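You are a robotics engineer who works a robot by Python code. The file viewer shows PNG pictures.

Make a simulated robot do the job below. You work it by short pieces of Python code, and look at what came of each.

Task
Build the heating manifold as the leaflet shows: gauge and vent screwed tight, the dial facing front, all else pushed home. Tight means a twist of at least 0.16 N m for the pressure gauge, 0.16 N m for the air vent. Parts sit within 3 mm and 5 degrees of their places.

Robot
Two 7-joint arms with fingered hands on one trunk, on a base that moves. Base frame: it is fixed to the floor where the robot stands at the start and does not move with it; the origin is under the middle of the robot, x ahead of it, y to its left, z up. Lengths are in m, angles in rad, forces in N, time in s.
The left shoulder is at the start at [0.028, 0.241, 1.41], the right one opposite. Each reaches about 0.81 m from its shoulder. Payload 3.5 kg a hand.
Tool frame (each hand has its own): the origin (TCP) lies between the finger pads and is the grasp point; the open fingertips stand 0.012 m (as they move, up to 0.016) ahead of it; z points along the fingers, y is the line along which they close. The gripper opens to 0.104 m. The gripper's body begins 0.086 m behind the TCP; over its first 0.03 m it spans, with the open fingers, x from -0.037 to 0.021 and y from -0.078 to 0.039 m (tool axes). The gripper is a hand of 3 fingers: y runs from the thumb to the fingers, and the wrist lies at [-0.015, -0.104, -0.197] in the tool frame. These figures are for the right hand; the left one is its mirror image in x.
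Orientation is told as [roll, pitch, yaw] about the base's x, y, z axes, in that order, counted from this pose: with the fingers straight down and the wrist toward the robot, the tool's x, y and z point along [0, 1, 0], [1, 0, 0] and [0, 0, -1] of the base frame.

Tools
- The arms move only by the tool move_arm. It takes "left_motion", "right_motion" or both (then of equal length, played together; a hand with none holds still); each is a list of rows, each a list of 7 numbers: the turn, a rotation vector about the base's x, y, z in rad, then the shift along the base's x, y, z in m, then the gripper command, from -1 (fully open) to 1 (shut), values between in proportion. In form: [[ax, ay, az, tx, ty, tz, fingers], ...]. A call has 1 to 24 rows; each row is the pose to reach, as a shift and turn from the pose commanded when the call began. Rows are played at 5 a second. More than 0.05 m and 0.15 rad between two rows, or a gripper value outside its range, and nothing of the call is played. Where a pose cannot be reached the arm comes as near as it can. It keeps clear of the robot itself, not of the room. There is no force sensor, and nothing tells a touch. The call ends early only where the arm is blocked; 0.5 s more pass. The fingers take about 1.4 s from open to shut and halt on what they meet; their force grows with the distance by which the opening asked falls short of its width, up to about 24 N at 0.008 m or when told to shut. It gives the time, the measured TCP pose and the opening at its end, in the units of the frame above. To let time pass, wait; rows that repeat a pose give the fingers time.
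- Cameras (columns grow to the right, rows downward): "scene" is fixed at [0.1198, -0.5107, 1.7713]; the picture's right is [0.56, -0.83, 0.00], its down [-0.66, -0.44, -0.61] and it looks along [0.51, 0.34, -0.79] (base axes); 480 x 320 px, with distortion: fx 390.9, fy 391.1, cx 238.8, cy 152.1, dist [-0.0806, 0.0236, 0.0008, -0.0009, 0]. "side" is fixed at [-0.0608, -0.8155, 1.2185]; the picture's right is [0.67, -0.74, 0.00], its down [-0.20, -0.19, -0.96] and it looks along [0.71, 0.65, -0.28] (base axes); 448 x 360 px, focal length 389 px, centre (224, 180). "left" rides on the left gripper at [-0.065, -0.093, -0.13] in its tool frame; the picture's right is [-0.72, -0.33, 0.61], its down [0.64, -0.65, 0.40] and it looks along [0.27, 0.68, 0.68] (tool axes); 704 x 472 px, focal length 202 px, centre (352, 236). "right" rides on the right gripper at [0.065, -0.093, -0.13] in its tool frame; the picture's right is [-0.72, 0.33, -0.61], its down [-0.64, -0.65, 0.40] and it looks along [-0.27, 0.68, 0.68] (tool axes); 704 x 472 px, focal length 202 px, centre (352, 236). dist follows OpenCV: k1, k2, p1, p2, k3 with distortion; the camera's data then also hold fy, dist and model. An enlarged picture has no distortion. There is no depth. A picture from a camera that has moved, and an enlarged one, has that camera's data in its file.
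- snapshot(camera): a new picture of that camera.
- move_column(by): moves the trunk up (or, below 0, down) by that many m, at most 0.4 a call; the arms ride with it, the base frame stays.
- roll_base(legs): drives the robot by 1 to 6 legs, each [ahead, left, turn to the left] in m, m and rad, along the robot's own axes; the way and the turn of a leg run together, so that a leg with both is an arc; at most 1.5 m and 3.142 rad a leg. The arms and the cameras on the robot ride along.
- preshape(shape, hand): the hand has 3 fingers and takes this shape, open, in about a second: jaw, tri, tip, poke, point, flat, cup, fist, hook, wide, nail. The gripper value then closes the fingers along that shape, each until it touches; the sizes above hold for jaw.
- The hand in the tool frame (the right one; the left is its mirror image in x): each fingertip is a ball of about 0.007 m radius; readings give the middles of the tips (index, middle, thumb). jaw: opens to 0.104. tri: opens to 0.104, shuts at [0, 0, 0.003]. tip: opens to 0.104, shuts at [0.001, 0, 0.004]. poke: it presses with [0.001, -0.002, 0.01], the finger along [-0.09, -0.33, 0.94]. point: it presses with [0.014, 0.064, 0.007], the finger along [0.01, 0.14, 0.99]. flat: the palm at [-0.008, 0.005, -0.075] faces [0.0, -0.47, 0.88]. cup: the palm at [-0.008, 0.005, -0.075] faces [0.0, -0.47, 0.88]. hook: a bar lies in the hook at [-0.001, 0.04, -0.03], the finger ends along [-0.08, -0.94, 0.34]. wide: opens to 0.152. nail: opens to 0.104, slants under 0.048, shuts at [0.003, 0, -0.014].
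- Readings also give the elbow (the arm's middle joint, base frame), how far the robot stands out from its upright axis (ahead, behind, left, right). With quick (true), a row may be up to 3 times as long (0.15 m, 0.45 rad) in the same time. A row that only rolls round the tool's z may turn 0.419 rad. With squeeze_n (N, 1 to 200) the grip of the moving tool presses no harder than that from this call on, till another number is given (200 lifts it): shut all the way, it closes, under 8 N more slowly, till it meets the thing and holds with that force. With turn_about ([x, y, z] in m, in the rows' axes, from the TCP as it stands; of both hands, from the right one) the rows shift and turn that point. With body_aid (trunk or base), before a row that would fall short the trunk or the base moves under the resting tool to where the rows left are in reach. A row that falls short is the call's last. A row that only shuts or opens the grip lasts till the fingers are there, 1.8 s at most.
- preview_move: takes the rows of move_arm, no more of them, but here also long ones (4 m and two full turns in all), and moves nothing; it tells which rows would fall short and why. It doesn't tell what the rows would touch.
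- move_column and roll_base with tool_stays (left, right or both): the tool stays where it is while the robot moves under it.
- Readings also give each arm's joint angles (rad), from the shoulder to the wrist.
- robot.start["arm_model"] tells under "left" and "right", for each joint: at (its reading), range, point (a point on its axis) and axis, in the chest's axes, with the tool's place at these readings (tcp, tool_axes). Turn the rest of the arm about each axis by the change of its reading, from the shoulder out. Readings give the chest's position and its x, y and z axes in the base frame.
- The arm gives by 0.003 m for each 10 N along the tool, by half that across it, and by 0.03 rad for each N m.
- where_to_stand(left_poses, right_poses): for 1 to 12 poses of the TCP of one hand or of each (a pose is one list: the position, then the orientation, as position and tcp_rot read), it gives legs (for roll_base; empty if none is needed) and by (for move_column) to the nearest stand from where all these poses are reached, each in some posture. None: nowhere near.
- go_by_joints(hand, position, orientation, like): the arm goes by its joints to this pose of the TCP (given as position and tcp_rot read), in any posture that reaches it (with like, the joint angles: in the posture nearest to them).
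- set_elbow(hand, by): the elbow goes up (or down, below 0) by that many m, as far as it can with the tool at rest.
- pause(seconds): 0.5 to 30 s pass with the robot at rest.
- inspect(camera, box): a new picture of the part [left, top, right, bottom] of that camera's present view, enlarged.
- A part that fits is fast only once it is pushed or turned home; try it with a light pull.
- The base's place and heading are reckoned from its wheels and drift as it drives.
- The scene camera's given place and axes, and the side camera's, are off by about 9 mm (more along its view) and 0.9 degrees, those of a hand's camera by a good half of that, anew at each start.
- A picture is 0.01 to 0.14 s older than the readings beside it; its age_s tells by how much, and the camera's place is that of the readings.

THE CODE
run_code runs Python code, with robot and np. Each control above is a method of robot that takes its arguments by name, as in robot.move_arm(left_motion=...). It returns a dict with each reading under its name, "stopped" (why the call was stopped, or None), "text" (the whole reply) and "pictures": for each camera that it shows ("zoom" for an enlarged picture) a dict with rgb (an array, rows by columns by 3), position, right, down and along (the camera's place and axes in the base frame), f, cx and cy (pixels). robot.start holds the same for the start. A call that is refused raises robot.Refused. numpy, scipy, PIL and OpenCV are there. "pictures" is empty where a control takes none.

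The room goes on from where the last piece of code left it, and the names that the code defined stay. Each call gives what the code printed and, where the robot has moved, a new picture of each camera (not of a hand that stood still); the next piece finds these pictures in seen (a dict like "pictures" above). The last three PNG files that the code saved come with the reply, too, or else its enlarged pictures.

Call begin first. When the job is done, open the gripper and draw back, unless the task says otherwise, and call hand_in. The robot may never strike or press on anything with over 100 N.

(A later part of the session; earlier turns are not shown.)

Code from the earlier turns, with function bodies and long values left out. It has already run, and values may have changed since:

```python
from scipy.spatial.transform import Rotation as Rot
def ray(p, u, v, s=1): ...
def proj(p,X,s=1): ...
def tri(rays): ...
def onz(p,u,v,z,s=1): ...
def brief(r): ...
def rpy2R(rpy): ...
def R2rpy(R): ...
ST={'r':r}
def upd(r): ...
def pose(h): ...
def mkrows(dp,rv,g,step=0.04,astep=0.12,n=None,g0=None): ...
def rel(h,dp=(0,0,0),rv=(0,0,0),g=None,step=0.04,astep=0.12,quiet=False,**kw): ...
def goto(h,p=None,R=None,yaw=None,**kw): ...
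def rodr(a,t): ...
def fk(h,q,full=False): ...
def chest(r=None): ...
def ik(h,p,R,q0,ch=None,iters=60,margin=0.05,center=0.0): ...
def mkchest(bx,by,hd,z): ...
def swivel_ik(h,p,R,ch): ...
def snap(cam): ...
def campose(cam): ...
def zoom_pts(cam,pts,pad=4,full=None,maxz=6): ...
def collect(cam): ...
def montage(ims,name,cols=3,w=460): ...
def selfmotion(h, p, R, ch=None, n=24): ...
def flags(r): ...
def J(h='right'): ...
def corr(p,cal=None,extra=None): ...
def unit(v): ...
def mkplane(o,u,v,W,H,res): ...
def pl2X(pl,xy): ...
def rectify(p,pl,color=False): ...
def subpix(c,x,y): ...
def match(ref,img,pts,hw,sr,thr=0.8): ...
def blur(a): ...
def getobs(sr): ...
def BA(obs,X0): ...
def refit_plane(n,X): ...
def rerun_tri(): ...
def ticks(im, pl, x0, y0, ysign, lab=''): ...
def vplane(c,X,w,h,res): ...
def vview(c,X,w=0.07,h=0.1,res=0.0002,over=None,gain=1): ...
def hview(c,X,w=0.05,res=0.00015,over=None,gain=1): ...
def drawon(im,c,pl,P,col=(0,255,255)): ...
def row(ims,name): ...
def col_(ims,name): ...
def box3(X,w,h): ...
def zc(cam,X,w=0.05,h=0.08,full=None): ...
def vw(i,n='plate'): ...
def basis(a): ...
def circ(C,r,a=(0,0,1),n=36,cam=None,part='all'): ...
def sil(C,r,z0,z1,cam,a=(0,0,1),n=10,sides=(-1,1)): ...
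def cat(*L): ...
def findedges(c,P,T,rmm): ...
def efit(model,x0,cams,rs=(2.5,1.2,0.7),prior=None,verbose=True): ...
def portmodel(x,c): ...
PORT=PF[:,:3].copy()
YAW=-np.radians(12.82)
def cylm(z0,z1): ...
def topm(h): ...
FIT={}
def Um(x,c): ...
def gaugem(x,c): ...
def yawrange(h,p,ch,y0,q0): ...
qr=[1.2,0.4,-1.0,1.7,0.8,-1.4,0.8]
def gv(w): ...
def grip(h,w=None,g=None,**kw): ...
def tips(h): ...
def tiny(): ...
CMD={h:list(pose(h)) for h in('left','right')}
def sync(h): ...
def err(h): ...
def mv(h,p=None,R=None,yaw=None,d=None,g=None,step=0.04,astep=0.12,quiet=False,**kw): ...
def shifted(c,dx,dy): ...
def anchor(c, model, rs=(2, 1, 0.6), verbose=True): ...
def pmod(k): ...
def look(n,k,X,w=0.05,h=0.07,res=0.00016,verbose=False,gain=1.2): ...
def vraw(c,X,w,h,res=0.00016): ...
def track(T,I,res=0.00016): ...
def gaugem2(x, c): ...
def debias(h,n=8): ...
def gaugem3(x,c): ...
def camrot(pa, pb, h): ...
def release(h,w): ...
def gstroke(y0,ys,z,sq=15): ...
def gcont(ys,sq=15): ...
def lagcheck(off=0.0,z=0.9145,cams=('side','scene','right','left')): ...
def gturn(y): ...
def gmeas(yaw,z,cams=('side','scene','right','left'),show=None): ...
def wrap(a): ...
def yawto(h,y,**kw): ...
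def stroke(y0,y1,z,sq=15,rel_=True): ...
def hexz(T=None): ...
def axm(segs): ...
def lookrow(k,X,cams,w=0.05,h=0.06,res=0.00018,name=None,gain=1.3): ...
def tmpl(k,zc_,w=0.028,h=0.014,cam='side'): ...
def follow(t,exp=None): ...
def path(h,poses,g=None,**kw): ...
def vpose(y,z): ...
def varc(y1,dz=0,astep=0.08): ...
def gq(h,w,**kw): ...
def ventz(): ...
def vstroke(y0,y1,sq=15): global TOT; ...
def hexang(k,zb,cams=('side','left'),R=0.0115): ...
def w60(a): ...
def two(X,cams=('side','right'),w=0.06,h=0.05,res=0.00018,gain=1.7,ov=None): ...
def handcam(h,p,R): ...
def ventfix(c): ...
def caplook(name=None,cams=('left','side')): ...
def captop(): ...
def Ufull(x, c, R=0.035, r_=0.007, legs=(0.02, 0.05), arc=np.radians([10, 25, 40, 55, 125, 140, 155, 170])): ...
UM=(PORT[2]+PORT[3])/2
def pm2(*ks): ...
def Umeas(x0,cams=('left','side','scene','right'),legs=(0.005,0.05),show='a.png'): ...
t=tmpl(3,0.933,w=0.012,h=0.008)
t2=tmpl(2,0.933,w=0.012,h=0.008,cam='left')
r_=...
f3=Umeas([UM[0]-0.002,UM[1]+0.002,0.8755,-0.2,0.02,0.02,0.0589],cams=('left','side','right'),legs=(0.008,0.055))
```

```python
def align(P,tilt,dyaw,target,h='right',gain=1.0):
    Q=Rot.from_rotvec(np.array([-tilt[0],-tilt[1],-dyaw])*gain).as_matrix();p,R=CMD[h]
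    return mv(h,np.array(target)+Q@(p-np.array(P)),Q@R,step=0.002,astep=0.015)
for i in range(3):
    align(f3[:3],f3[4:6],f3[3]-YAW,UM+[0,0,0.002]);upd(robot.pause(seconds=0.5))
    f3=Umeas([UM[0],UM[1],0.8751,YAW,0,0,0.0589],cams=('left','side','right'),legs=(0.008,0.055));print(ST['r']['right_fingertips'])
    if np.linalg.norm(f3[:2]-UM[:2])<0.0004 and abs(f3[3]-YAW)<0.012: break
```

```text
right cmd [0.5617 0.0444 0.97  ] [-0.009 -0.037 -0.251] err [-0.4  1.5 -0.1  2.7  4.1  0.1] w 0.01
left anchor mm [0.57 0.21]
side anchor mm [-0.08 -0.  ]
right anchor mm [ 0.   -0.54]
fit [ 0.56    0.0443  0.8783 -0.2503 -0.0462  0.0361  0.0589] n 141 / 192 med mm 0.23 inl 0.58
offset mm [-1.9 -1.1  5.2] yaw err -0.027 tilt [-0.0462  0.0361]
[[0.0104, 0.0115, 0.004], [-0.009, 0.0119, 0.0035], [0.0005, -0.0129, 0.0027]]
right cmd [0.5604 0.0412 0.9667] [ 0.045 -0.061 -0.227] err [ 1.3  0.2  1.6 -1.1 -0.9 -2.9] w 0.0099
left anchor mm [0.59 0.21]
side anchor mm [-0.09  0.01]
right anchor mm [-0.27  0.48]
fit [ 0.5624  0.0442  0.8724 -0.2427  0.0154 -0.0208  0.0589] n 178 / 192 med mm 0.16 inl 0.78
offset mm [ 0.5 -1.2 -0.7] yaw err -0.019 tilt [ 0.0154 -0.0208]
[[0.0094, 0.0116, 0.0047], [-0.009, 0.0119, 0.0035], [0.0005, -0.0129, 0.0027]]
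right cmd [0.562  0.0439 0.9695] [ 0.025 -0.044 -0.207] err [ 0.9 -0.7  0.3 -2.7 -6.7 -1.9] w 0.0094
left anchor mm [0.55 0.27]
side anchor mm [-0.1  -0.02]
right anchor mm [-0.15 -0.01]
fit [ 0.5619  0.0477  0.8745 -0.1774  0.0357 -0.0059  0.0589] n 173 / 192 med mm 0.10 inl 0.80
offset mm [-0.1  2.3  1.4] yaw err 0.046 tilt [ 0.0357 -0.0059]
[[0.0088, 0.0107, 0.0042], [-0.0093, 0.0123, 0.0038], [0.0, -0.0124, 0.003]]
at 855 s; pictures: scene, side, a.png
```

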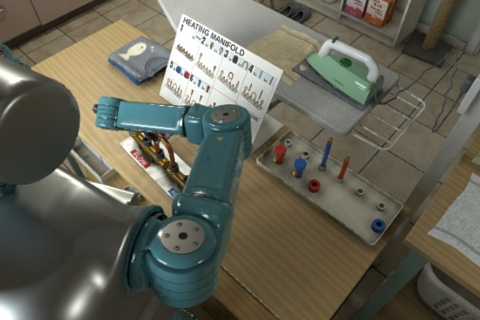

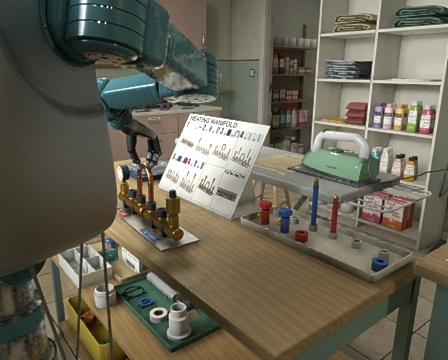

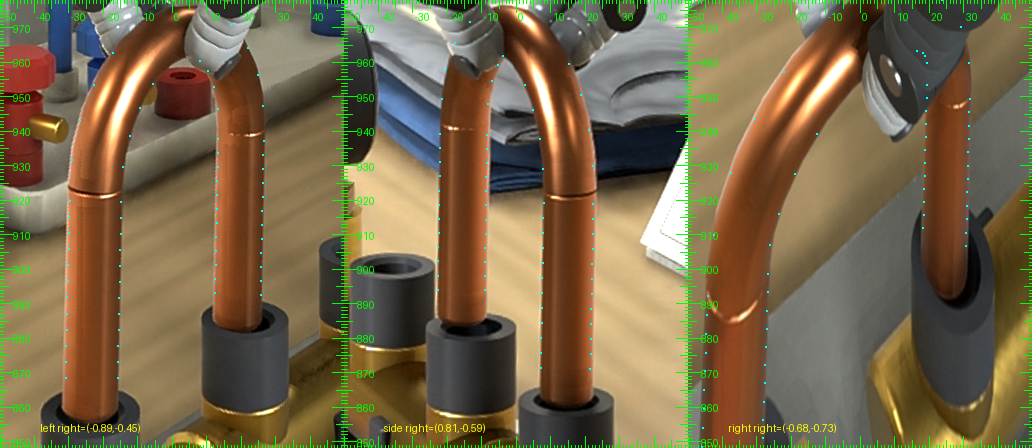

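```python
mv('right',R=rpy2R([0,0,-0.224]),p=[UM[0],UM[1],0.977],step=0.002,astep=0.015)
def Uq(x0,legs=(0.008,0.055),cams=('left','side','right')):
    X=UM+[0,0,0.04];cs=[anchor(zc(n,X,0.08,0.13),pm2(2,3),verbose=False) for n in cams]
    m=lambda x,c: Ufull(x,c,legs=legs)
    f=efit(m,x0,cs,prior=[.005,.005,.003,.05,.05,.05,1e-5],rs=(6,5,3,2,1,0.6),verbose=False)
    print('off',((f[:3]-UM)*1000).round(1),'yaw %.3f'%(f[3]-YAW),'tilt',f[4:6].round(3),ST['r']['right_fingertips'],ST['r']['t']);return f
x0=[UM[0],UM[1],0.882,YAW,0,0,0.0589]
for i in range(4):
    f3=Uq(x0);upd(robot.pause(seconds=0.7))
for i in range(3):
    mv('right',d=[0,0,0.0],quiet=True);f3=Uq(x0)
tiny()
```

```text
right cmd [0.562  0.0454 0.977 ] [ 0.     0.    -0.224] err [ 0.   0.3  0.  -0.3  3.1 -1. ] w 0.0094
off [-5.6  2.6  9.4] yaw 0.027 tilt [0.021 0.048] [[0.0088, 0.0107, 0.0042], [-0.0093, 0.0123, 0.0038], [0.0, -0.0124, 0.003]] 856.4
off [-5.1  2.3  9.1] yaw 0.027 tilt [0.022 0.048] [[0.0088, 0.0107, 0.0042], [-0.0093, 0.0123, 0.0038], [0.0, -0.0124, 0.003]] 857.1
off [-5.1  2.3  9.1] yaw 0.027 tilt [0.022 0.048] [[0.0088, 0.0107, 0.0042], [-0.0093, 0.0123, 0.0038], [0.0, -0.0124, 0.003]] 857.8
off [-5.9  1.1  9. ] yaw -0.001 tilt [0.009 0.056] [[0.0088, 0.0114, 0.0043], [-0.0093, 0.0123, 0.0038], [0.0, -0.0124, 0.003]] 858.5
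off [-5.9  1.   9. ] yaw -0.001 tilt [0.008 0.056] [[0.0088, 0.0114, 0.0043], [-0.0093, 0.0123, 0.0038], [0.0, -0.0124, 0.003]] 859.4
off [-5.9  1.1  8.9] yaw -0.001 tilt [0.009 0.057] [[0.0088, 0.0114, 0.0043], [-0.0093, 0.0123, 0.0038], [0.0, -0.0124, 0.003]] 859.7
off [-5.9  1.1  8.9] yaw -0.001 tilt [0.009 0.056] [[0.0088, 0.0114, 0.0043], [-0.0093, 0.0123, 0.0038], [0.0, -0.0124, 0.003]] 860.0
at 860 s; pictures: scene, right, side, t.png
```

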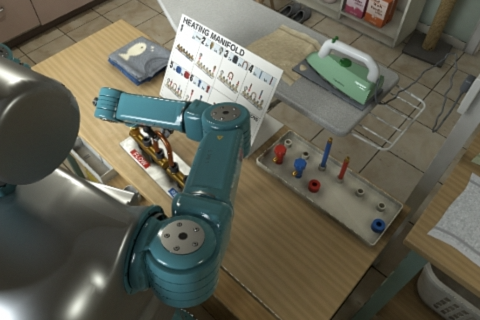

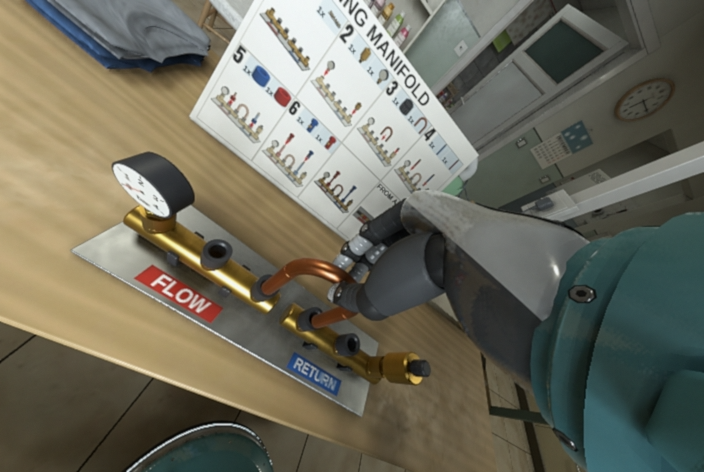

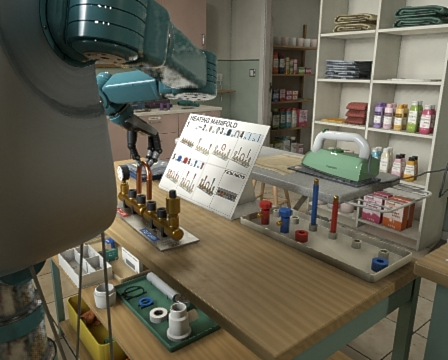

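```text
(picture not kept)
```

```python
def legerr(f):
    e=np.array([-np.sin(f[3]),np.cos(f[3])])*0.035
    return max(np.linalg.norm(f[:2]+e-PORT[2][:2]),np.linalg.norm(f[:2]-e-PORT[3][:2]))*1000
x0=[UM[0],UM[1],0.8765,YAW,0,0,0.0589];ok=False
for i in range(6):
    tl=f3[4:6]*(np.abs(f3[4:6])>0.012)
    align(f3[:3],tl,f3[3]-YAW,UM+[0,0,0.003]);f3=Uq(x0);print('  leg err %.1f'%legerr(f3))
    if legerr(f3)<0.9: ok=True;break
if ok:
    d=UM-f3[:3]+[0,0,-0.003];mv('right',d=d,step=0.003)
    f3=Umeas([UM[0],UM[1],0.8705,YAW,0,0,0.0589],cams=('left','side','right'),legs=(0.015,0.055))
```

```text
right cmd [0.5625 0.0443 0.9713] [ 0.012 -0.055 -0.223] err [ 0.2  0.9  1.2 -1.3  0.8 -3.8] w 0.0087
off [-0.6 -0.1  3.8] yaw 0.001 tilt [0.007 0.003] [[0.0088, 0.0114, 0.0043], [-0.0093, 0.0123, 0.0038], [0.0, -0.0124, 0.003]] 861.0
  leg err 0.7
right cmd [0.5631 0.0444 0.9645] [ 0.012 -0.055 -0.223] err [ 0.3 -0.6  0.2 -1.   1.8 -0.8] w 0.0088
left anchor mm [0.61 0.2 ]
side anchor mm [-0.09  0.01]
right anchor mm [-0.65  1.  ]
fit [ 0.5619  0.0455  0.8694 -0.2147  0.0117 -0.0004  0.0589] n 174 / 192 med mm 0.11 inl 0.79
offset mm [-0.1  0.2 -3.7] yaw err 0.009 tilt [ 0.0117 -0.0004]
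at 862 s; pictures: scene, right, side, a.png
```

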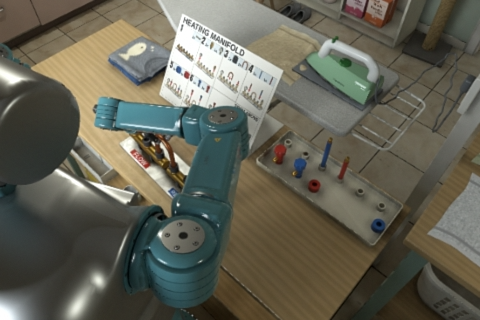

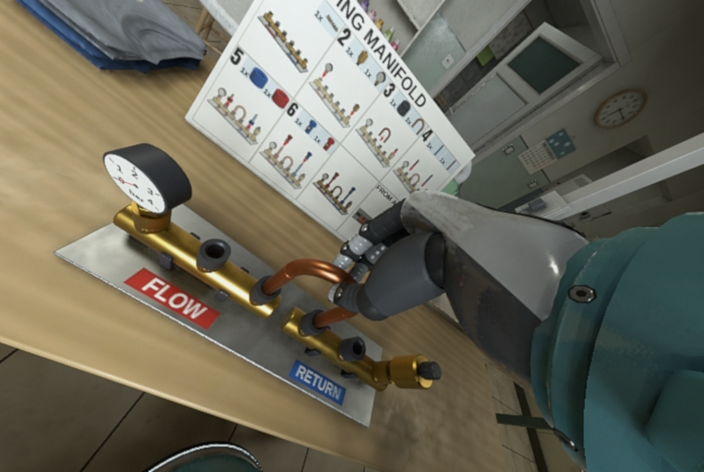

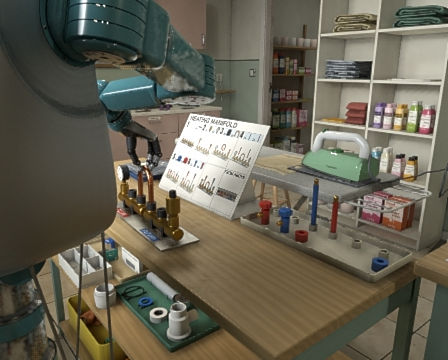

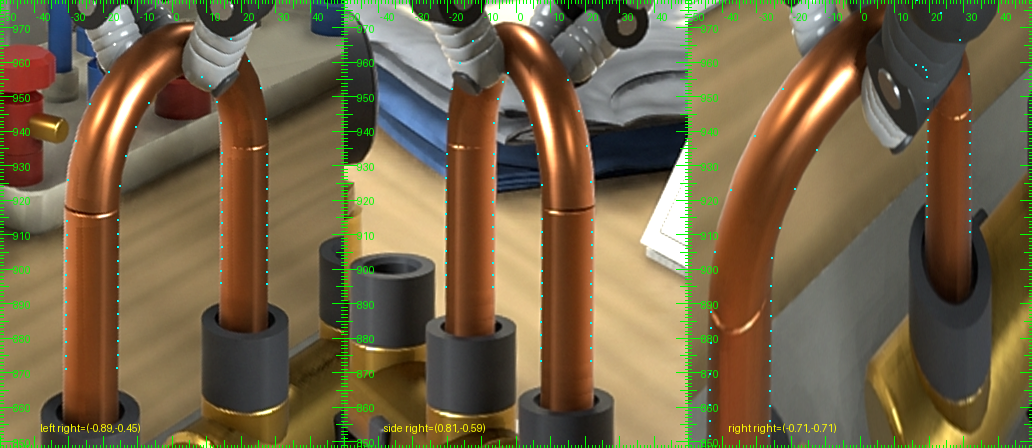

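```python
zU0=0.8694
t=tmpl(3,0.9263,w=0.012,h=0.008);t2=tmpl(2,0.9263,w=0.012,h=0.008,cam='left')
for i in range(12):
    mv('right',d=[0,0,-0.002],step=0.001,quiet=True);r_=follow(t);r2=follow(t2)
    if r_[1]-(CMD['right'][0][2]-t['z0'])*1000>2.2: break
print(ST['r']['right_fingertips'])
f3=Umeas([UM[0],UM[1],zU0+r_[1]/1000,YAW,0,0,0.0589],cams=('left','side','right'),legs=(0.028,0.055))
```

```text
hand dz -2.0  part dx 0.2 dz -1.7  q 0.94 [ 0.3  0.4  0.6 -1.   1.8 -0.8]
   hand dz -2.0  part dx -0.0 dz -1.7  q 0.99 [ 0.3  0.4  0.6 -1.   1.8 -0.8]
   hand dz -4.0  part dx 0.4 dz -3.8  q 0.98 [ 1.5  1.1 -0.5 -1.   1.8 -0.8]
   hand dz -4.0  part dx -0.5 dz -4.4  q 0.98 [ 1.5  1.1 -0.5 -1.   1.8 -0.8]
   hand dz -6.0  part dx -0.0 dz -5.7  q 0.99 [-0.8  0.2  0.8 -1.   1.8 -0.8]
   hand dz -6.0  part dx 0.1 dz -5.8  q 0.99 [-0.8  0.2  0.8 -1.   1.8 -0.8]
   hand dz -8.0  part dx 0.3 dz -7.3  q 0.94 [ 1.   0.8 -1.  -1.   1.8 -0.8]
   hand dz -8.0  part dx -0.3 dz -7.7  q 0.97 [ 1.   0.8 -1.  -1.   1.8 -0.8]
   hand dz -10.0  part dx 0.3 dz -9.0  q 0.99 [-0.1 -0.   1.9 -1.   1.8 -0.8]
   hand dz -10.0  part dx -0.5 dz -9.4  q 0.99 [-0.1 -0.   1.9 -1.   1.8 -0.8]
   hand dz -12.0  part dx 0.1 dz -11.8  q 0.99 [ 0.2  0.8  0.1 -1.   1.8 -0.8]
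   hand dz -12.0  part dx -0.4 dz -12.7  q 0.98 [ 0.2  0.8  0.1 -1.   1.8 -0.8]
   hand dz -14.0  part dx -0.3 dz -13.7  q 0.98 [-0.8 -0.5  0.2 -1.   1.8 -0.8]
   hand dz -14.0  part dx 0.0 dz -14.9  q 0.97 [-0.8 -0.5  0.2 -1.   1.8 -0.8]
   hand dz -16.0  part dx 0.0 dz -15.1  q 0.95 [ 0.2  0.3 -0.1 -1.   1.8 -0.8]
   hand dz -16.0  part dx -0.1 dz -16.4  q 0.96 [ 0.2  0.3 -0.1 -1.   1.8 -0.8]
   hand dz -18.0  part dx -0.2 dz -16.6  q 0.98 [ 0.6  0.4  1.2 -1.   1.8 -0.8]
   hand dz -18.0  part dx -0.1 dz -18.2  q 0.96 [ 0.6  0.4  1.2 -1.   1.8 -0.8]
   hand dz -20.0  part dx 0.0 dz -17.1  q 0.98 [ 0.8  0.4  2.6 -1.3  0.8 -1.8]
   hand dz -20.0  part dx -0.2 dz -18.4  q 0.97 [ 0.8  0.4  2.6 -1.3  0.8 -1.8]
[[0.0083, 0.0107, 0.0039], [-0.008, 0.0103, 0.0024], [0.0006, -0.0145, 0.003]]
left anchor mm [0.58 0.19]
side anchor mm [-0.09  0.01]
right anchor mm [-1.01  0.9 ]
fit [ 0.5619  0.0446  0.852  -0.2157 -0.0123 -0.0002  0.0589] n 173 / 192 med mm 0.13 inl 0.85
offset mm [ -0.   -0.8 -21.1] yaw err 0.008 tilt [-0.0123 -0.0002]
at 869 s; pictures: scene, right, side, a.png
```

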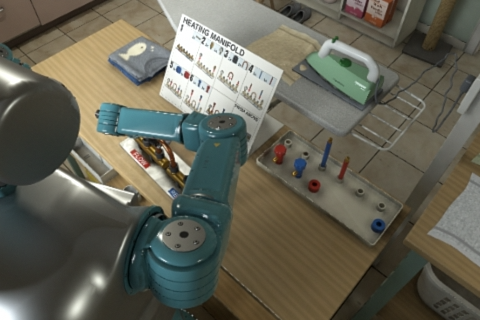

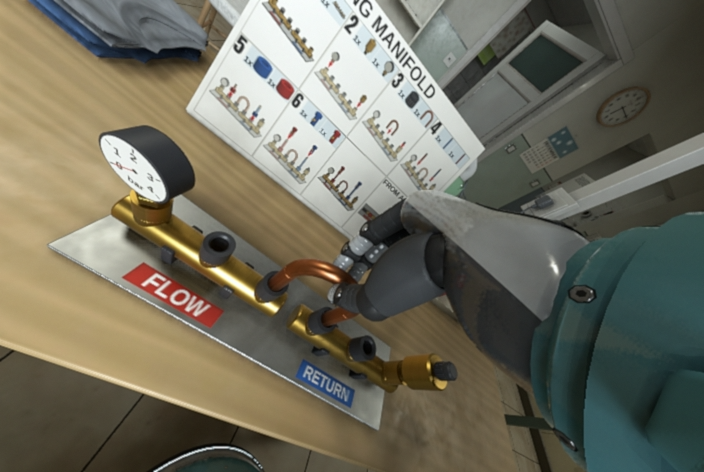

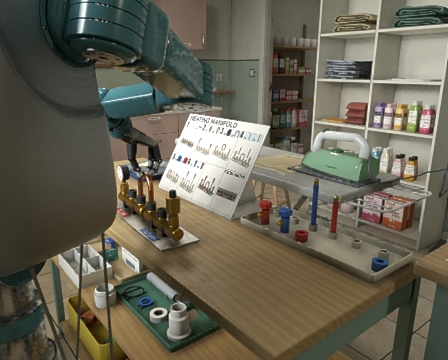

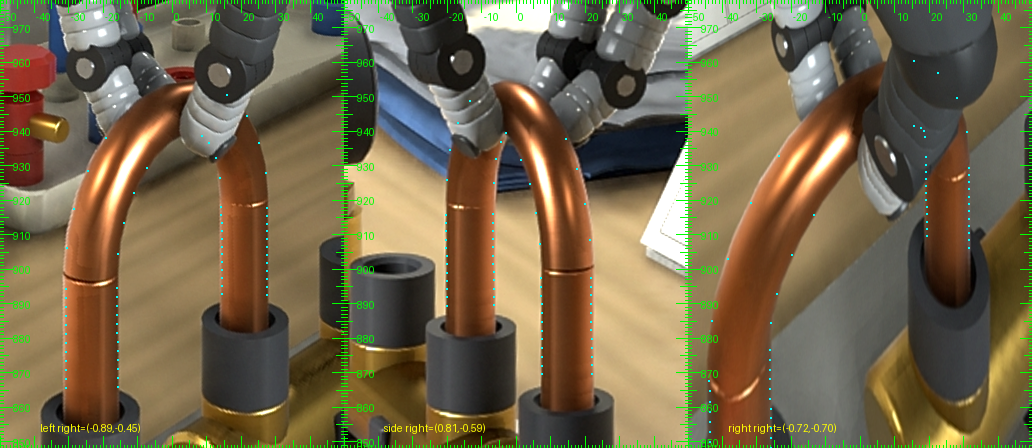

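```python
grip('right',g=1.0,squeeze_n=20)
last=-0.0175
for i in range(4):
    mv('right',d=[0,0,-0.0012],step=0.0006,quiet=True);r_=follow(t,last);r2=follow(t2,last);last=r_[1]/1000;print('     ',ST['r']['right_fingertips'])
f3=Umeas([UM[0],UM[1],zU0+r_[1]/1000,YAW,0,0,0.0589],cams=('left','side','right'),legs=(0.028,0.055))
```

```text
right grip 0.0095 [[0.0091, 0.0102, 0.0035], [-0.0092, 0.011, 0.003], [0.0006, -0.0133, 0.0031]] [0.5638, 0.0447, 0.947] [0.011, -0.054, -0.225] [] None
   hand dz -21.2  part dx -0.0 dz -17.1  q 0.97 [ 0.8  0.2  3.9 -1.3  0.8 -2.8]
   hand dz -21.2  part dx -0.3 dz -18.4  q 0.97 [ 0.8  0.2  3.9 -1.3  0.8 -2.8]
      [[0.0091, 0.0102, 0.0035], [-0.0092, 0.011, 0.003], [0.0006, -0.0133, 0.0031]]
   hand dz -22.4  part dx -0.0 dz -17.0  q 0.93 [ 0.7  0.3  4.8 -1.3  0.8 -2.8]
   hand dz -22.4  part dx -0.2 dz -18.4  q 0.98 [ 0.7  0.3  4.8 -1.3  0.8 -2.8]
      [[0.0091, 0.0102, 0.0035], [-0.0092, 0.011, 0.003], [0.0006, -0.0133, 0.0031]]
   hand dz -23.6  part dx -0.0 dz -17.0  q 0.93 [ 0.7  0.3  5.7  1.7  0.2 -3.6]
   hand dz -23.6  part dx -0.3 dz -18.4  q 0.95 [ 0.7  0.3  5.7  1.7  0.2 -3.6]
      [[0.0091, 0.0102, 0.0035], [-0.0092, 0.011, 0.003], [0.0006, -0.0133, 0.0031]]
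   hand dz -24.8  part dx 0.1 dz -17.0  q 0.94 [ 0.6  1.   5.4  1.2 -1.8 -5.6]
   hand dz -24.8  part dx -0.2 dz -18.4  q 0.96 [ 0.6  1.   5.4  1.2 -1.8 -5.6]
      [[0.0091, 0.0102, 0.0035], [-0.0091, 0.0107, 0.0034], [0.0006, -0.0133, 0.0031]]
left anchor mm [-0.01 -0.35]
side anchor mm [-0.09  0.01]
right anchor mm [-1.08  0.53]
fit [ 0.5619  0.0449  0.8522 -0.2153 -0.0057 -0.0021  0.0589] n 176 / 192 med mm 0.13 inl 0.84
offset mm [ -0.   -0.5 -20.9] yaw err 0.008 tilt [-0.0057 -0.0021]
at 872 s; pictures: scene, side, a.png
```

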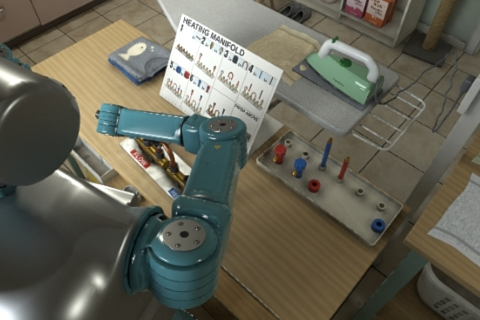

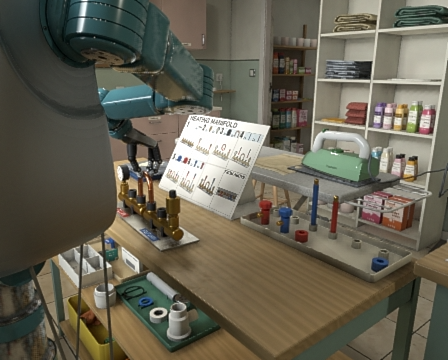

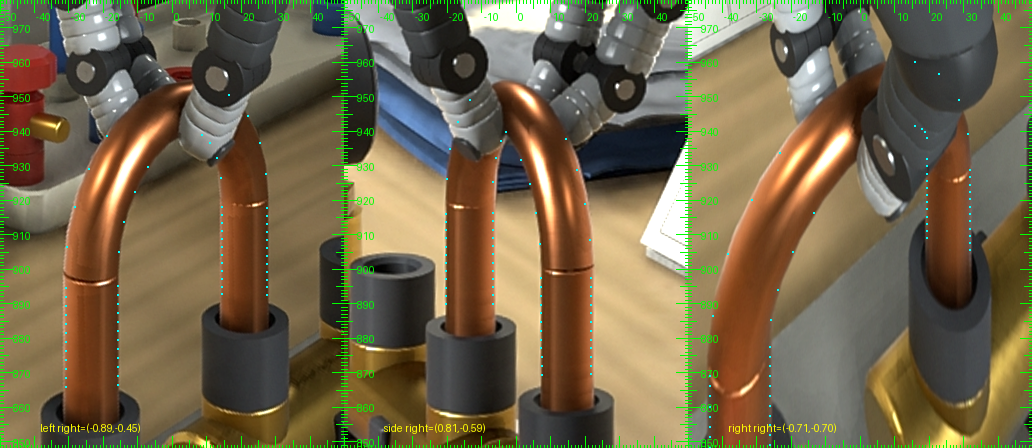

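```python
mv('right',d=[0,0,0.005],step=0.001,quiet=True);r_=follow(t,last);follow(t2,last)
for i in range(3):
    mv('right',d=[0,0,0.0012],step=0.0006,quiet=True);r_=follow(t,last);r2=follow(t2,last);print('     ',ST['r']['right_fingertips'])
    if r_[1]>-16: break
tiny()
```

```text
hand dz -19.8  part dx 0.0 dz -17.0  q 0.94 [ 0.7  0.8  0.8 -2.7 -0.9 -3.8]
   hand dz -19.8  part dx -0.1 dz -18.4  q 0.96 [ 0.7  0.8  0.8 -2.7 -0.9 -3.8]
   hand dz -18.6  part dx -0.0 dz -17.0  q 0.94 [ 0.5 -0.4  0.7 -1.5 -0.1 -2.8]
   hand dz -18.6  part dx -0.2 dz -18.3  q 0.97 [ 0.5 -0.4  0.7 -1.5 -0.1 -2.8]
      [[0.0091, 0.0102, 0.0035], [-0.0091, 0.0107, 0.0034], [-0.0004, -0.0128, 0.0031]]
   hand dz -17.4  part dx -0.0 dz -17.0  q 0.94 [ 0.3 -0.5 -0.3  0.5 -0.6 -2.6]
   hand dz -17.4  part dx -0.2 dz -18.3  q 0.97 [ 0.3 -0.5 -0.3  0.5 -0.6 -2.6]
      [[0.0091, 0.0102, 0.0035], [-0.0092, 0.0109, 0.0024], [-0.0004, -0.0128, 0.0031]]
   hand dz -16.2  part dx -0.1 dz -17.1  q 0.96 [ 0.4 -0.5 -1.3 -1.5 -0.1 -2.8]
   hand dz -16.2  part dx -0.2 dz -18.3  q 0.97 [ 0.4 -0.5 -1.3 -1.5 -0.1 -2.8]
      [[0.0091, 0.0102, 0.0035], [-0.0092, 0.0109, 0.0024], [-0.0004, -0.0128, 0.0031]]
at 875 s; pictures: scene, side, t.png
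```

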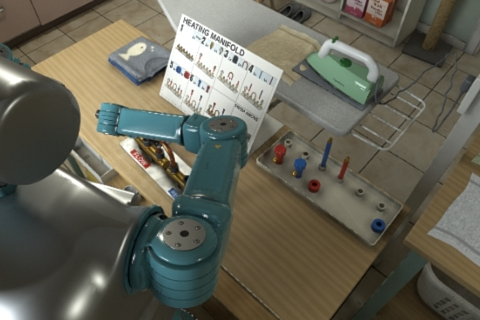

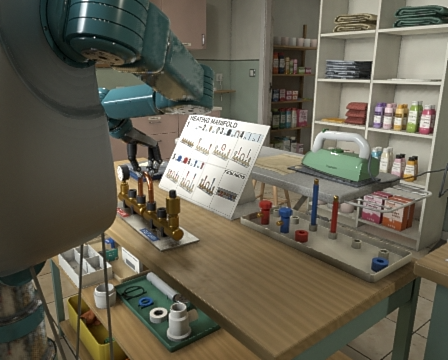

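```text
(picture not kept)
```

```python
mv('right',d=[0,0,0.001],quiet=True);follow(t,last);follow(t2,last)
mv('right',d=[0,0,-0.005],step=0.001,quiet=True);mv('right',d=[0,0,0.002],step=0.001,quiet=True)
grip('right',0.036)
mv('right',d=[0,0,0.06],R=rpy2R([0,0,0.0]),step=0.015)
follow(t,last);follow(t2,last)
f3=Umeas([UM[0],UM[1],0.852,YAW,0,0,0.0589],cams=('left','side','scene'),legs=(0.028,0.055))
mv('right',[0.70,-0.20,1.04],yaw=0.3)
r=upd(robot.move_column(by=-0.07,tool_stays='both'));print(flags(r));J()
RP=np.array([*FIT['redpipe'][:2],0]);BP=np.array([*FIT['bluepipe'][:2],0])
mv('right',RP+[0,0,1.02],yaw=0.3);J()
cs=[zc(n,RP+[0,0,0.87],0.03,0.12) for n in('right','side')]
efit(cylm(0.83,0.90),[*RP[:2],0.007],cs,prior=[.003,.003,.001])
```

```text
hand dz -15.2  part dx -0.1 dz -17.0  q 0.96 [ 0.8  0.3 -2.4 -4.   2.5 -0.9]
   hand dz -15.2  part dx -0.2 dz -18.3  q 0.97 [ 0.8  0.3 -2.4 -4.   2.5 -0.9]
right grip 0.0338 [[0.0075, 0.0244, 0.0032], [-0.0095, 0.0245, 0.0042], [0.0002, -0.0263, 0.0028]] [0.5643, 0.044, 0.9459] [0.011, -0.052, -0.226] [] None
right cmd [0.5631 0.0444 1.0063] [0. 0. 0.] err [-0.5 -0.2  1.7  0.  -2.   0. ] w 0.0338
   hand dz 41.8  part dx 0.1 dz -17.0  q 0.94 [-0.5 -0.2  1.7  0.  -2.   0. ]
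   hand dz 41.8  part dx -0.2 dz -18.3  q 0.97 [-0.5 -0.2  1.7  0.  -2.   0. ]
left anchor mm [0.44 0.37]
side anchor mm [-0.09 -0.  ]
scene anchor mm [-0.19  0.01]
fit [ 0.562   0.0447  0.8521 -0.2163 -0.0079 -0.0013  0.0589] n 188 / 192 med mm 0.13 inl 0.81
offset mm [ -0.   -0.6 -21. ] yaw err 0.007 tilt [-0.0079 -0.0013]
right cmd [ 0.7  -0.2   1.04] [0.  0.  0.3] err [ 0.   1.3 -1.2  3.8 -2.  -2. ] w 0.0338
[]
[1.707, 1.011, -1.522, 2.011, 1.045, -1.286, 1.077] [0.5047, -0.5076, 1.2206] [0.166, -0.1086, 1.2189]
right cmd [ 0.822  -0.4023  1.02  ] [0.  0.  0.3] err [-0.1  3.1  1.6  3.1 -3.2 -3. ] w 0.0338
[1.646, 1.201, -1.497, 1.381, 1.417, -0.962, 0.227] [0.4699, -0.5502, 1.2119] [0.1657, -0.1088, 1.2171]
fit [ 0.8216 -0.4024  0.0073] n 56 / 56 med mm 0.05 inl 1.00
at 885 s; pictures: scene, right, side, a.png
```

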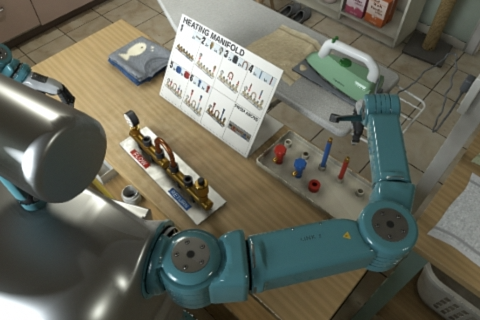

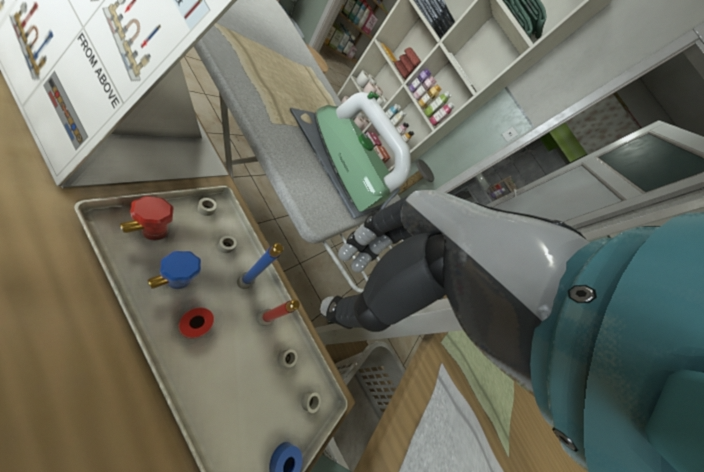

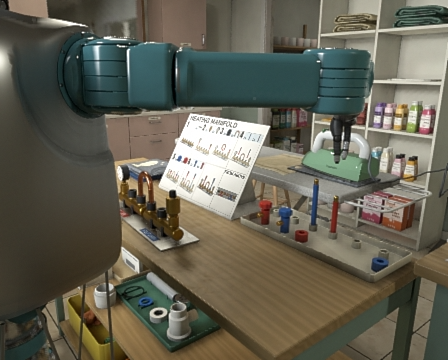

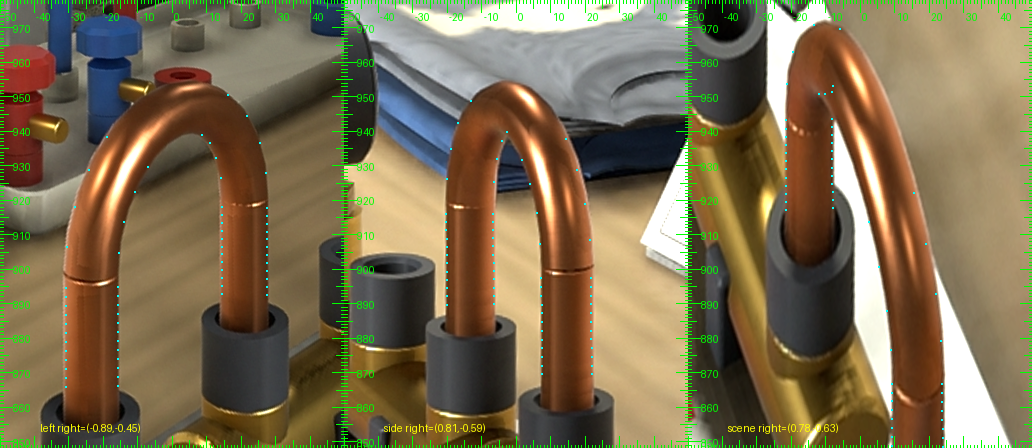

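```python
debias('right',4)
mv('right',[0.66,-0.15,1.03],yaw=0.1)
P4=np.r_[PORT[3][:2],0]
mv('right',P4+[0,0,0.99],yaw=0.0,g=gv(0.04),step=0.03);J()
mv('right',P4+[0,0,0.935],step=0.012)
mv('right',P4+[0,0,0.908],step=0.008)
gq('right',0.02);grip('right',g=1.0,squeeze_n=6);grip('right',g=1.0,squeeze_n=20)
for i in range(3):
    mv('right',d=[0,0,-0.002],step=0.001);print(ST['r']['right_fingertips'])
mv('right',d=[0,0,0.005],step=0.001)
grip('right',0.04)
mv('right',d=[0,0,0.09],step=0.015)
follow(t,last);follow(t2,last)
f3=Uq([UM[0],UM[1],0.852,YAW,0,0,0.0589],cams=('left','side','scene'),legs=(0.028,0.055));tiny()
```

```text
right bias [ 0.1  1.   0.5  1.5 -1.4 -1.9]
right cmd [ 0.66 -0.15  1.03] [0.  0.  0.1] err [ 0.7  0.7  0.5 -0.5 -5.1 -2. ] w 0.0338
right cmd [0.5542 0.0112 0.99  ] [0. 0. 0.] err [-0.7  0.6  0.5  4.   3.  -1. ] w 0.0374
[1.649, 0.169, -1.63, 1.908, 0.932, -1.806, 1.991] [0.5514, -0.265, 1.2029] [0.1658, -0.1081, 1.2194]
right cmd [0.5542 0.0112 0.935 ] [0. 0. 0.] err [-0.6  0.6 -1.3  6.   3.  -1. ] w 0.0374
right cmd [0.5542 0.0112 0.908 ] [0. 0. 0.] err [-0.7 -0.7 -2.1  6.   3.  -1. ] w 0.0374
right grip 0.0144 [[0.0097, 0.012, 0.0038], [-0.0083, 0.0123, 0.0029], [0.0007, -0.0121, 0.001]] [0.5535, 0.0104, 0.906] [0.006, 0.003, -0.001] [] None
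right grip 0.0106 [[0.0086, 0.0113, 0.0039], [-0.0087, 0.0101, 0.0019], [0.0006, -0.0098, 0.0024]] [0.553, 0.0105, 0.9059] [0.006, 0.001, -0.001] [] None
right cmd [0.5542 0.0112 0.906 ] [0. 0. 0.] err [-1.  -0.6 -0.4  6.   1.  -1. ] w 0.0106
[[0.0087, 0.0105, 0.0027], [-0.0101, 0.0089, 0.0016], [0.0006, -0.0098, 0.0024]]
right cmd [0.5542 0.0112 0.904 ] [0. 0. 0.] err [-0.9 -1.5  3.6  4.   0.   0. ] w 0.0098
[[0.0094, 0.0104, 0.0032], [-0.0101, 0.0089, 0.0016], [0.0006, -0.0098, 0.0024]]
right cmd [0.5542 0.0112 0.902 ] [0. 0. 0.] err [-0.8 -1.5  5.5  4.  -2.   0. ] w 0.0098
[[0.0094, 0.0104, 0.0032], [-0.0101, 0.0089, 0.0016], [0.0006, -0.0098, 0.0024]]
right cmd [0.5542 0.0112 0.907 ] [0. 0. 0.] err [-1.1 -1.3  0.8  2.  -2.   0. ] w 0.01
right grip 0.0403 [[0.008, 0.0266, 0.0044], [-0.0088, 0.026, 0.0034], [-0.0003, -0.0279, 0.0012]] [0.5541, 0.0097, 0.9065] [0.004, 0.0, 0.0] [] None
right cmd [0.5542 0.0112 0.997 ] [0. 0. 0.] err [-0.1 -0.7 -2.5  4.  -2.   0. ] w 0.0406
   hand dz 32.5  part dx -0.1 dz -17.0  q 0.90 [-0.1 -0.7 -2.5  4.  -2.   0. ]
   hand dz 32.5  part dx -0.2 dz -18.3  q 0.95 [-0.1 -0.7 -2.5  4.  -2.   0. ]
off [  0.   -0.5 -21.2] yaw 0.009 tilt [-0.006 -0.002] [[0.008, 0.0266, 0.0044], [-0.0094, 0.0272, 0.0035], [-0.0003, -0.0279, 0.0012]] 901.6
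at 902 s; pictures: scene, right, side, t.png
```

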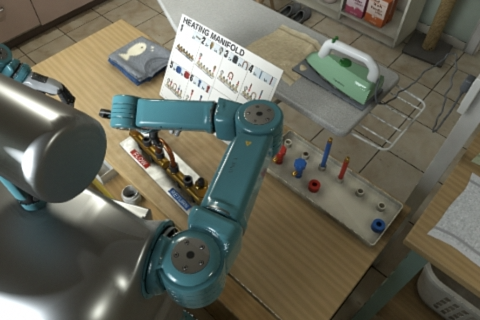

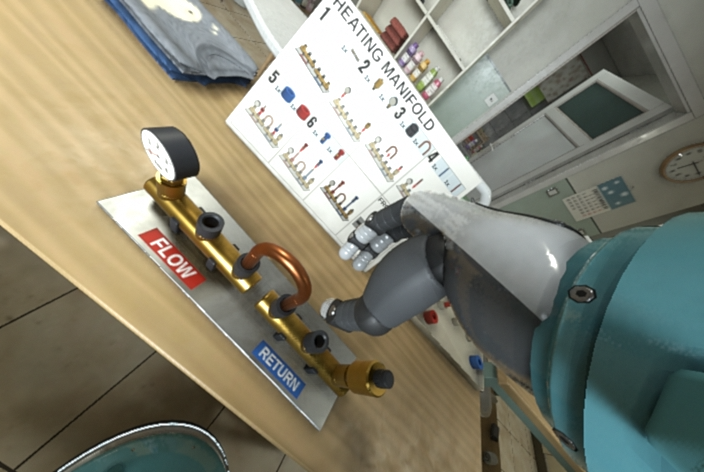

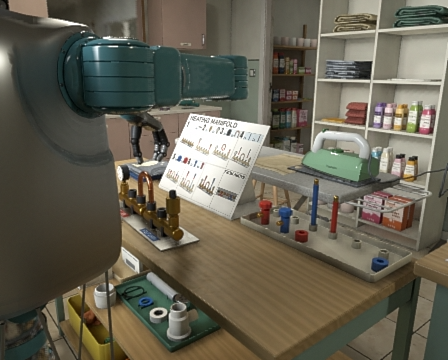

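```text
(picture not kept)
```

```python
for z in [1.15,1.215,1.29,1.36]:
    ch=mkchest(0.1247,-0.1198,0.304,z)
    print(z,'p2',[yawrange('right',[*PORT[1][:2],zz],ch,0.9,qr) for zz in (0.88,0.935,1.0,1.04)],'p5',[yawrange('right',[*PORT[4][:2],zz],ch,0.6,qr) for zz in (0.88,0.96,1.03,1.08)])
mv('right',[0.68,-0.2,1.04],yaw=0.3)
debias('right',2)
mv('right',RP+[0,0,1.02],yaw=0.2,g=gv(0.034));J()
```

```text
1.15 p2 [[-0.3, 2.5], [-0.3, 2.5], [-0.3, 2.5], [-0.3, 2.4]] p5 [[-0.8, 3.8], [-1.6, 3.8], [-1.8, 3.8], [-1.8, 3.8]]
1.215 p2 [[-0.1, 2.2], [-0.2, 2.3], [-0.2, 2.3], [-0.2, 2.3]] p5 [[-1.0, 3.8], [-1.5, 3.8], [-1.7, 3.8], [-1.8, 3.8]]
1.29 p2 [[0.1, 1.8], [0.0, 2.0], [-0.1, 2.1], [-0.2, 2.2]] p5 [[-0.9, 3.8], [-1.1, 3.8], [-1.5, 3.8], [-1.6, 3.8]]
1.36 p2 [[0.5, 1.3], [0.2, 1.6], [0.0, 1.9], [0.0, 2.0]] p5 [[-1.8, 3.0], [-0.9, 3.8], [-1.2, 3.8], [-1.5, 3.8]]
right cmd [ 0.68 -0.2   1.04] [0.  0.  0.3] err [ 1.  -0.1  0.6  7.6 -0.8 -2. ] w 0.0406
right bias [ 0.5 -0.4 -1.   5.8 -1.4 -1. ]
right cmd [ 0.822  -0.4023  1.02  ] [0.  0.  0.2] err [-1.   0.8  0.4  4.9  1.  -4. ] w 0.0329
[1.71, 1.204, -1.599, 1.422, 1.346, -0.955, 0.401] [0.4655, -0.5524, 1.2204] [0.1655, -0.1086, 1.2184]
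at 905 s; pictures: scene, right, side
```

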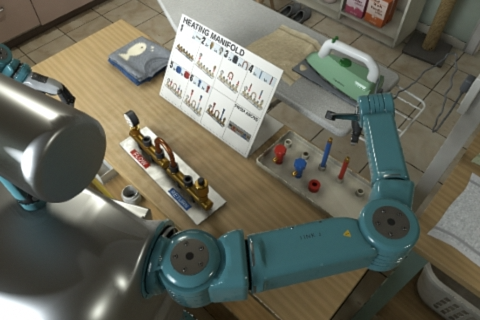

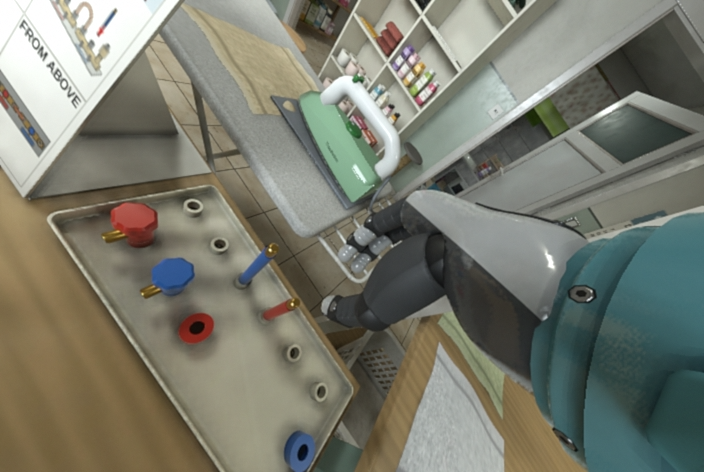

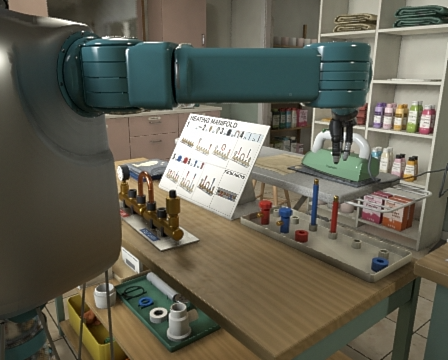

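```python
def pick(P,z,yaw,w0,w1,sq=(5,10),lift=0.03,o=(0,0.001),zapp=None,show=True,gain=1.4):
    R_=rpy2R([0,0,yaw]);T_=np.array([P[0],P[1],0])-R_@np.array([o[0],o[1],0])
    mv('right',T_+[0,0,zapp],R_,g=gv(w0),step=0.025,quiet=True)
    mv('right',T_+[0,0,z+0.012],step=0.012,quiet=True);e1=err('right')[:3]
    mv('right',T_+[0,0,z+0.006],step=0.006,quiet=True);e=(e1+err('right')[:3])/2000*0.7
    mv('right',T_+[0,0,z]-e,step=0.006)
    gq('right',w1,squeeze_n=sq[0]);upd(robot.pause(seconds=0.5))
    X=np.array([P[0],P[1],z-0.005]);ims=[two(X,gain=gain)] if show else []
    grip('right',g=1.0,squeeze_n=sq[0]);upd(robot.pause(seconds=0.6))
    if sq[1]!=sq[0]: grip('right',g=1.0,squeeze_n=sq[1])
    if ST['r']['right_grip_width']<0.004: print('EMPTY');return
    mv('right',d=[0,0,0.016],step=0.004,quiet=True);mv('right',d=[0,0,lift-0.016],step=0.008);print(ST['r']['right_fingertips'])
    if show: ims.append(two(X+[0,0,lift],gain=gain));row(ims,'a.png')
RP=np.array([0.8218,-0.4024,0])
pick(RP,0.880,-0.1,0.032,0.02,zapp=0.95,lift=0.04)
```

```text
right cmd [ 0.8208 -0.4021  0.8798] [ 0.   0.  -0.1] err [ 0.4 -0.5 -0.1 -0.4 -4.   1. ] w 0.0318
right grip 0.0086 [[0.0082, 0.011, 0.004], [-0.0089, 0.0111, 0.003], [0.0003, -0.0117, 0.0037]] [0.8211, -0.4027, 0.8797] [0.0, -0.004, -0.099] [] None
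right grip 0.0068 [[0.0091, 0.0102, 0.0042], [-0.0081, 0.0094, 0.0036], [0.0007, -0.0108, 0.003]] [0.8212, -0.4028, 0.8797] [0.0, -0.004, -0.099] [] None
right cmd [ 0.8208 -0.4021  0.9198] [ 0.   0.  -0.1] err [-0.5  1.5  0.9 -1.4 -3.9  3. ] w 0.0062
[[0.0094, 0.0105, 0.0038], [-0.0081, 0.0094, 0.0036], [0.0007, -0.0108, 0.003]]
at 915 s; pictures: scene, right, side, a.png
```

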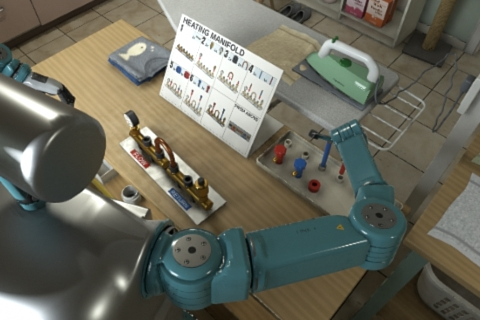

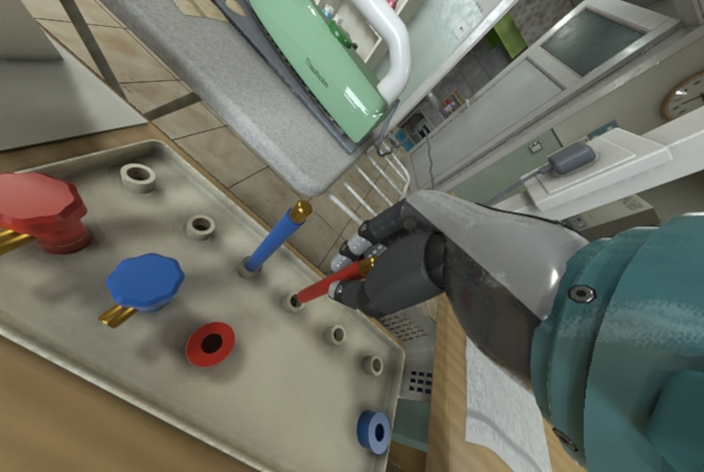

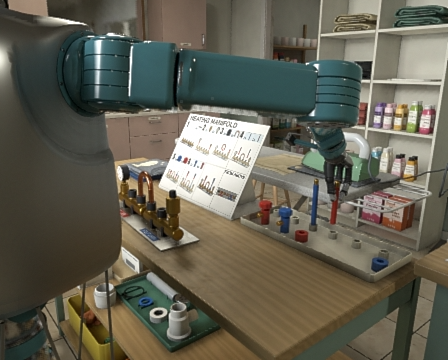

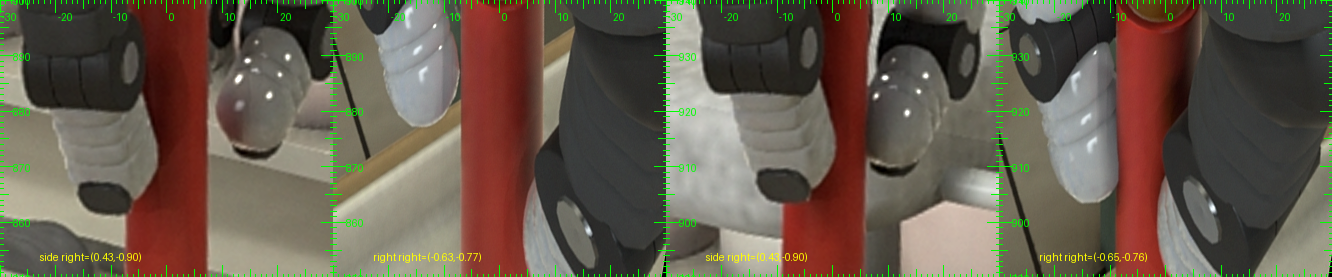

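```python
mv('right',d=[0,0,0.13],step=0.025)
mv('right',[0.67,-0.10,1.05],yaw=0.2)
mv('right',[0.62,0.11,1.045],yaw=0.15,step=0.03)
P2=np.r_[PORT[1][:2],0]
mv('right',P2+[0,0,1.03],yaw=0.1,step=0.02);mv('right',P2+[0,0,0.962],step=0.015);J();print(ST['r']['right_fingertips'])
def pipem(lo,hi,end=True,r_=0.0073):
    def m(x,c):
        a=Rot.from_rotvec([x[3],x[4],0]).apply([0,0,1.]);L=[sil(x[:3],r_,lo,hi,c,a,n=16)]
        if end and c['cam']!='right': L.append(circ(x[:3]+a*0.0003,r_-0.0004,a,cam=c,part='near',n=20))
        return cat(*L)
    return m
def pmeas(k,x0,lo=0.004,hi=0.05,end=True,cams=('left','side','right'),show='a.png',rs=(6,4,2,1,0.6)):
    X=PORT[k]+[0,0,0.03];cs=[anchor(zc(n,X,0.04,0.11),pmod(k),verbose=False) for n in cams];m=pipem(lo,hi,end)
    f=efit(m,x0,cs,prior=[.005,.005,.003 if end else 1e-6,.05,.05],rs=rs,verbose=False)
    print('off',((f[:3]-PORT[k])*1000).round(1),'tilt',f[3:5].round(3),ST['r']['right_fingertips'])
    if show: row([vview(c,X,0.05,0.11,0.00025,over=m(f,c)[0],gain=1.3) for c in cs],show)
    return f
fp=pmeas(1,[*PORT[1][:2],0.8875,0,0])
```

```text
right cmd [ 0.8208 -0.4021  1.0498] [ 0.   0.  -0.1] err [-2.9  0.6 -2.1 -1.4 -3.9  3. ] w 0.0062
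right cmd [ 0.67 -0.1   1.05] [0.  0.  0.2] err [ 0.4  0.8 -0.4  5.1  0.   2. ] w 0.0061
right cmd [0.62  0.11  1.045] [0.   0.   0.15] err [-0.6 -1.3  0.9  0.3 -2.   0. ] w 0.0064
right cmd [0.5841 0.143  1.03  ] [0.  0.  0.1] err [ 0.1 -0.6  1.1  0.   0.  -3. ] w 0.0064
right cmd [0.5841 0.143  0.962 ] [0.  0.  0.1] err [-1.3  0.8 -0.6  2.   0.2 -3. ] w 0.0062
[1.56, -0.206, -1.614, 1.236, 0.815, -1.576, 1.676] [0.5019, -0.1593, 1.1778] [0.1646, -0.1093, 1.2187]
[[0.0095, 0.0101, 0.0038], [-0.009, 0.0102, 0.0039], [-0.001, -0.0113, 0.0029]]
off [-5.   1.5 14. ] tilt [0.009 0.065] [[0.0095, 0.0101, 0.0038], [-0.009, 0.0102, 0.0039], [-0.001, -0.0113, 0.0029]]
at 924 s; pictures: scene, right, side, a.png
```

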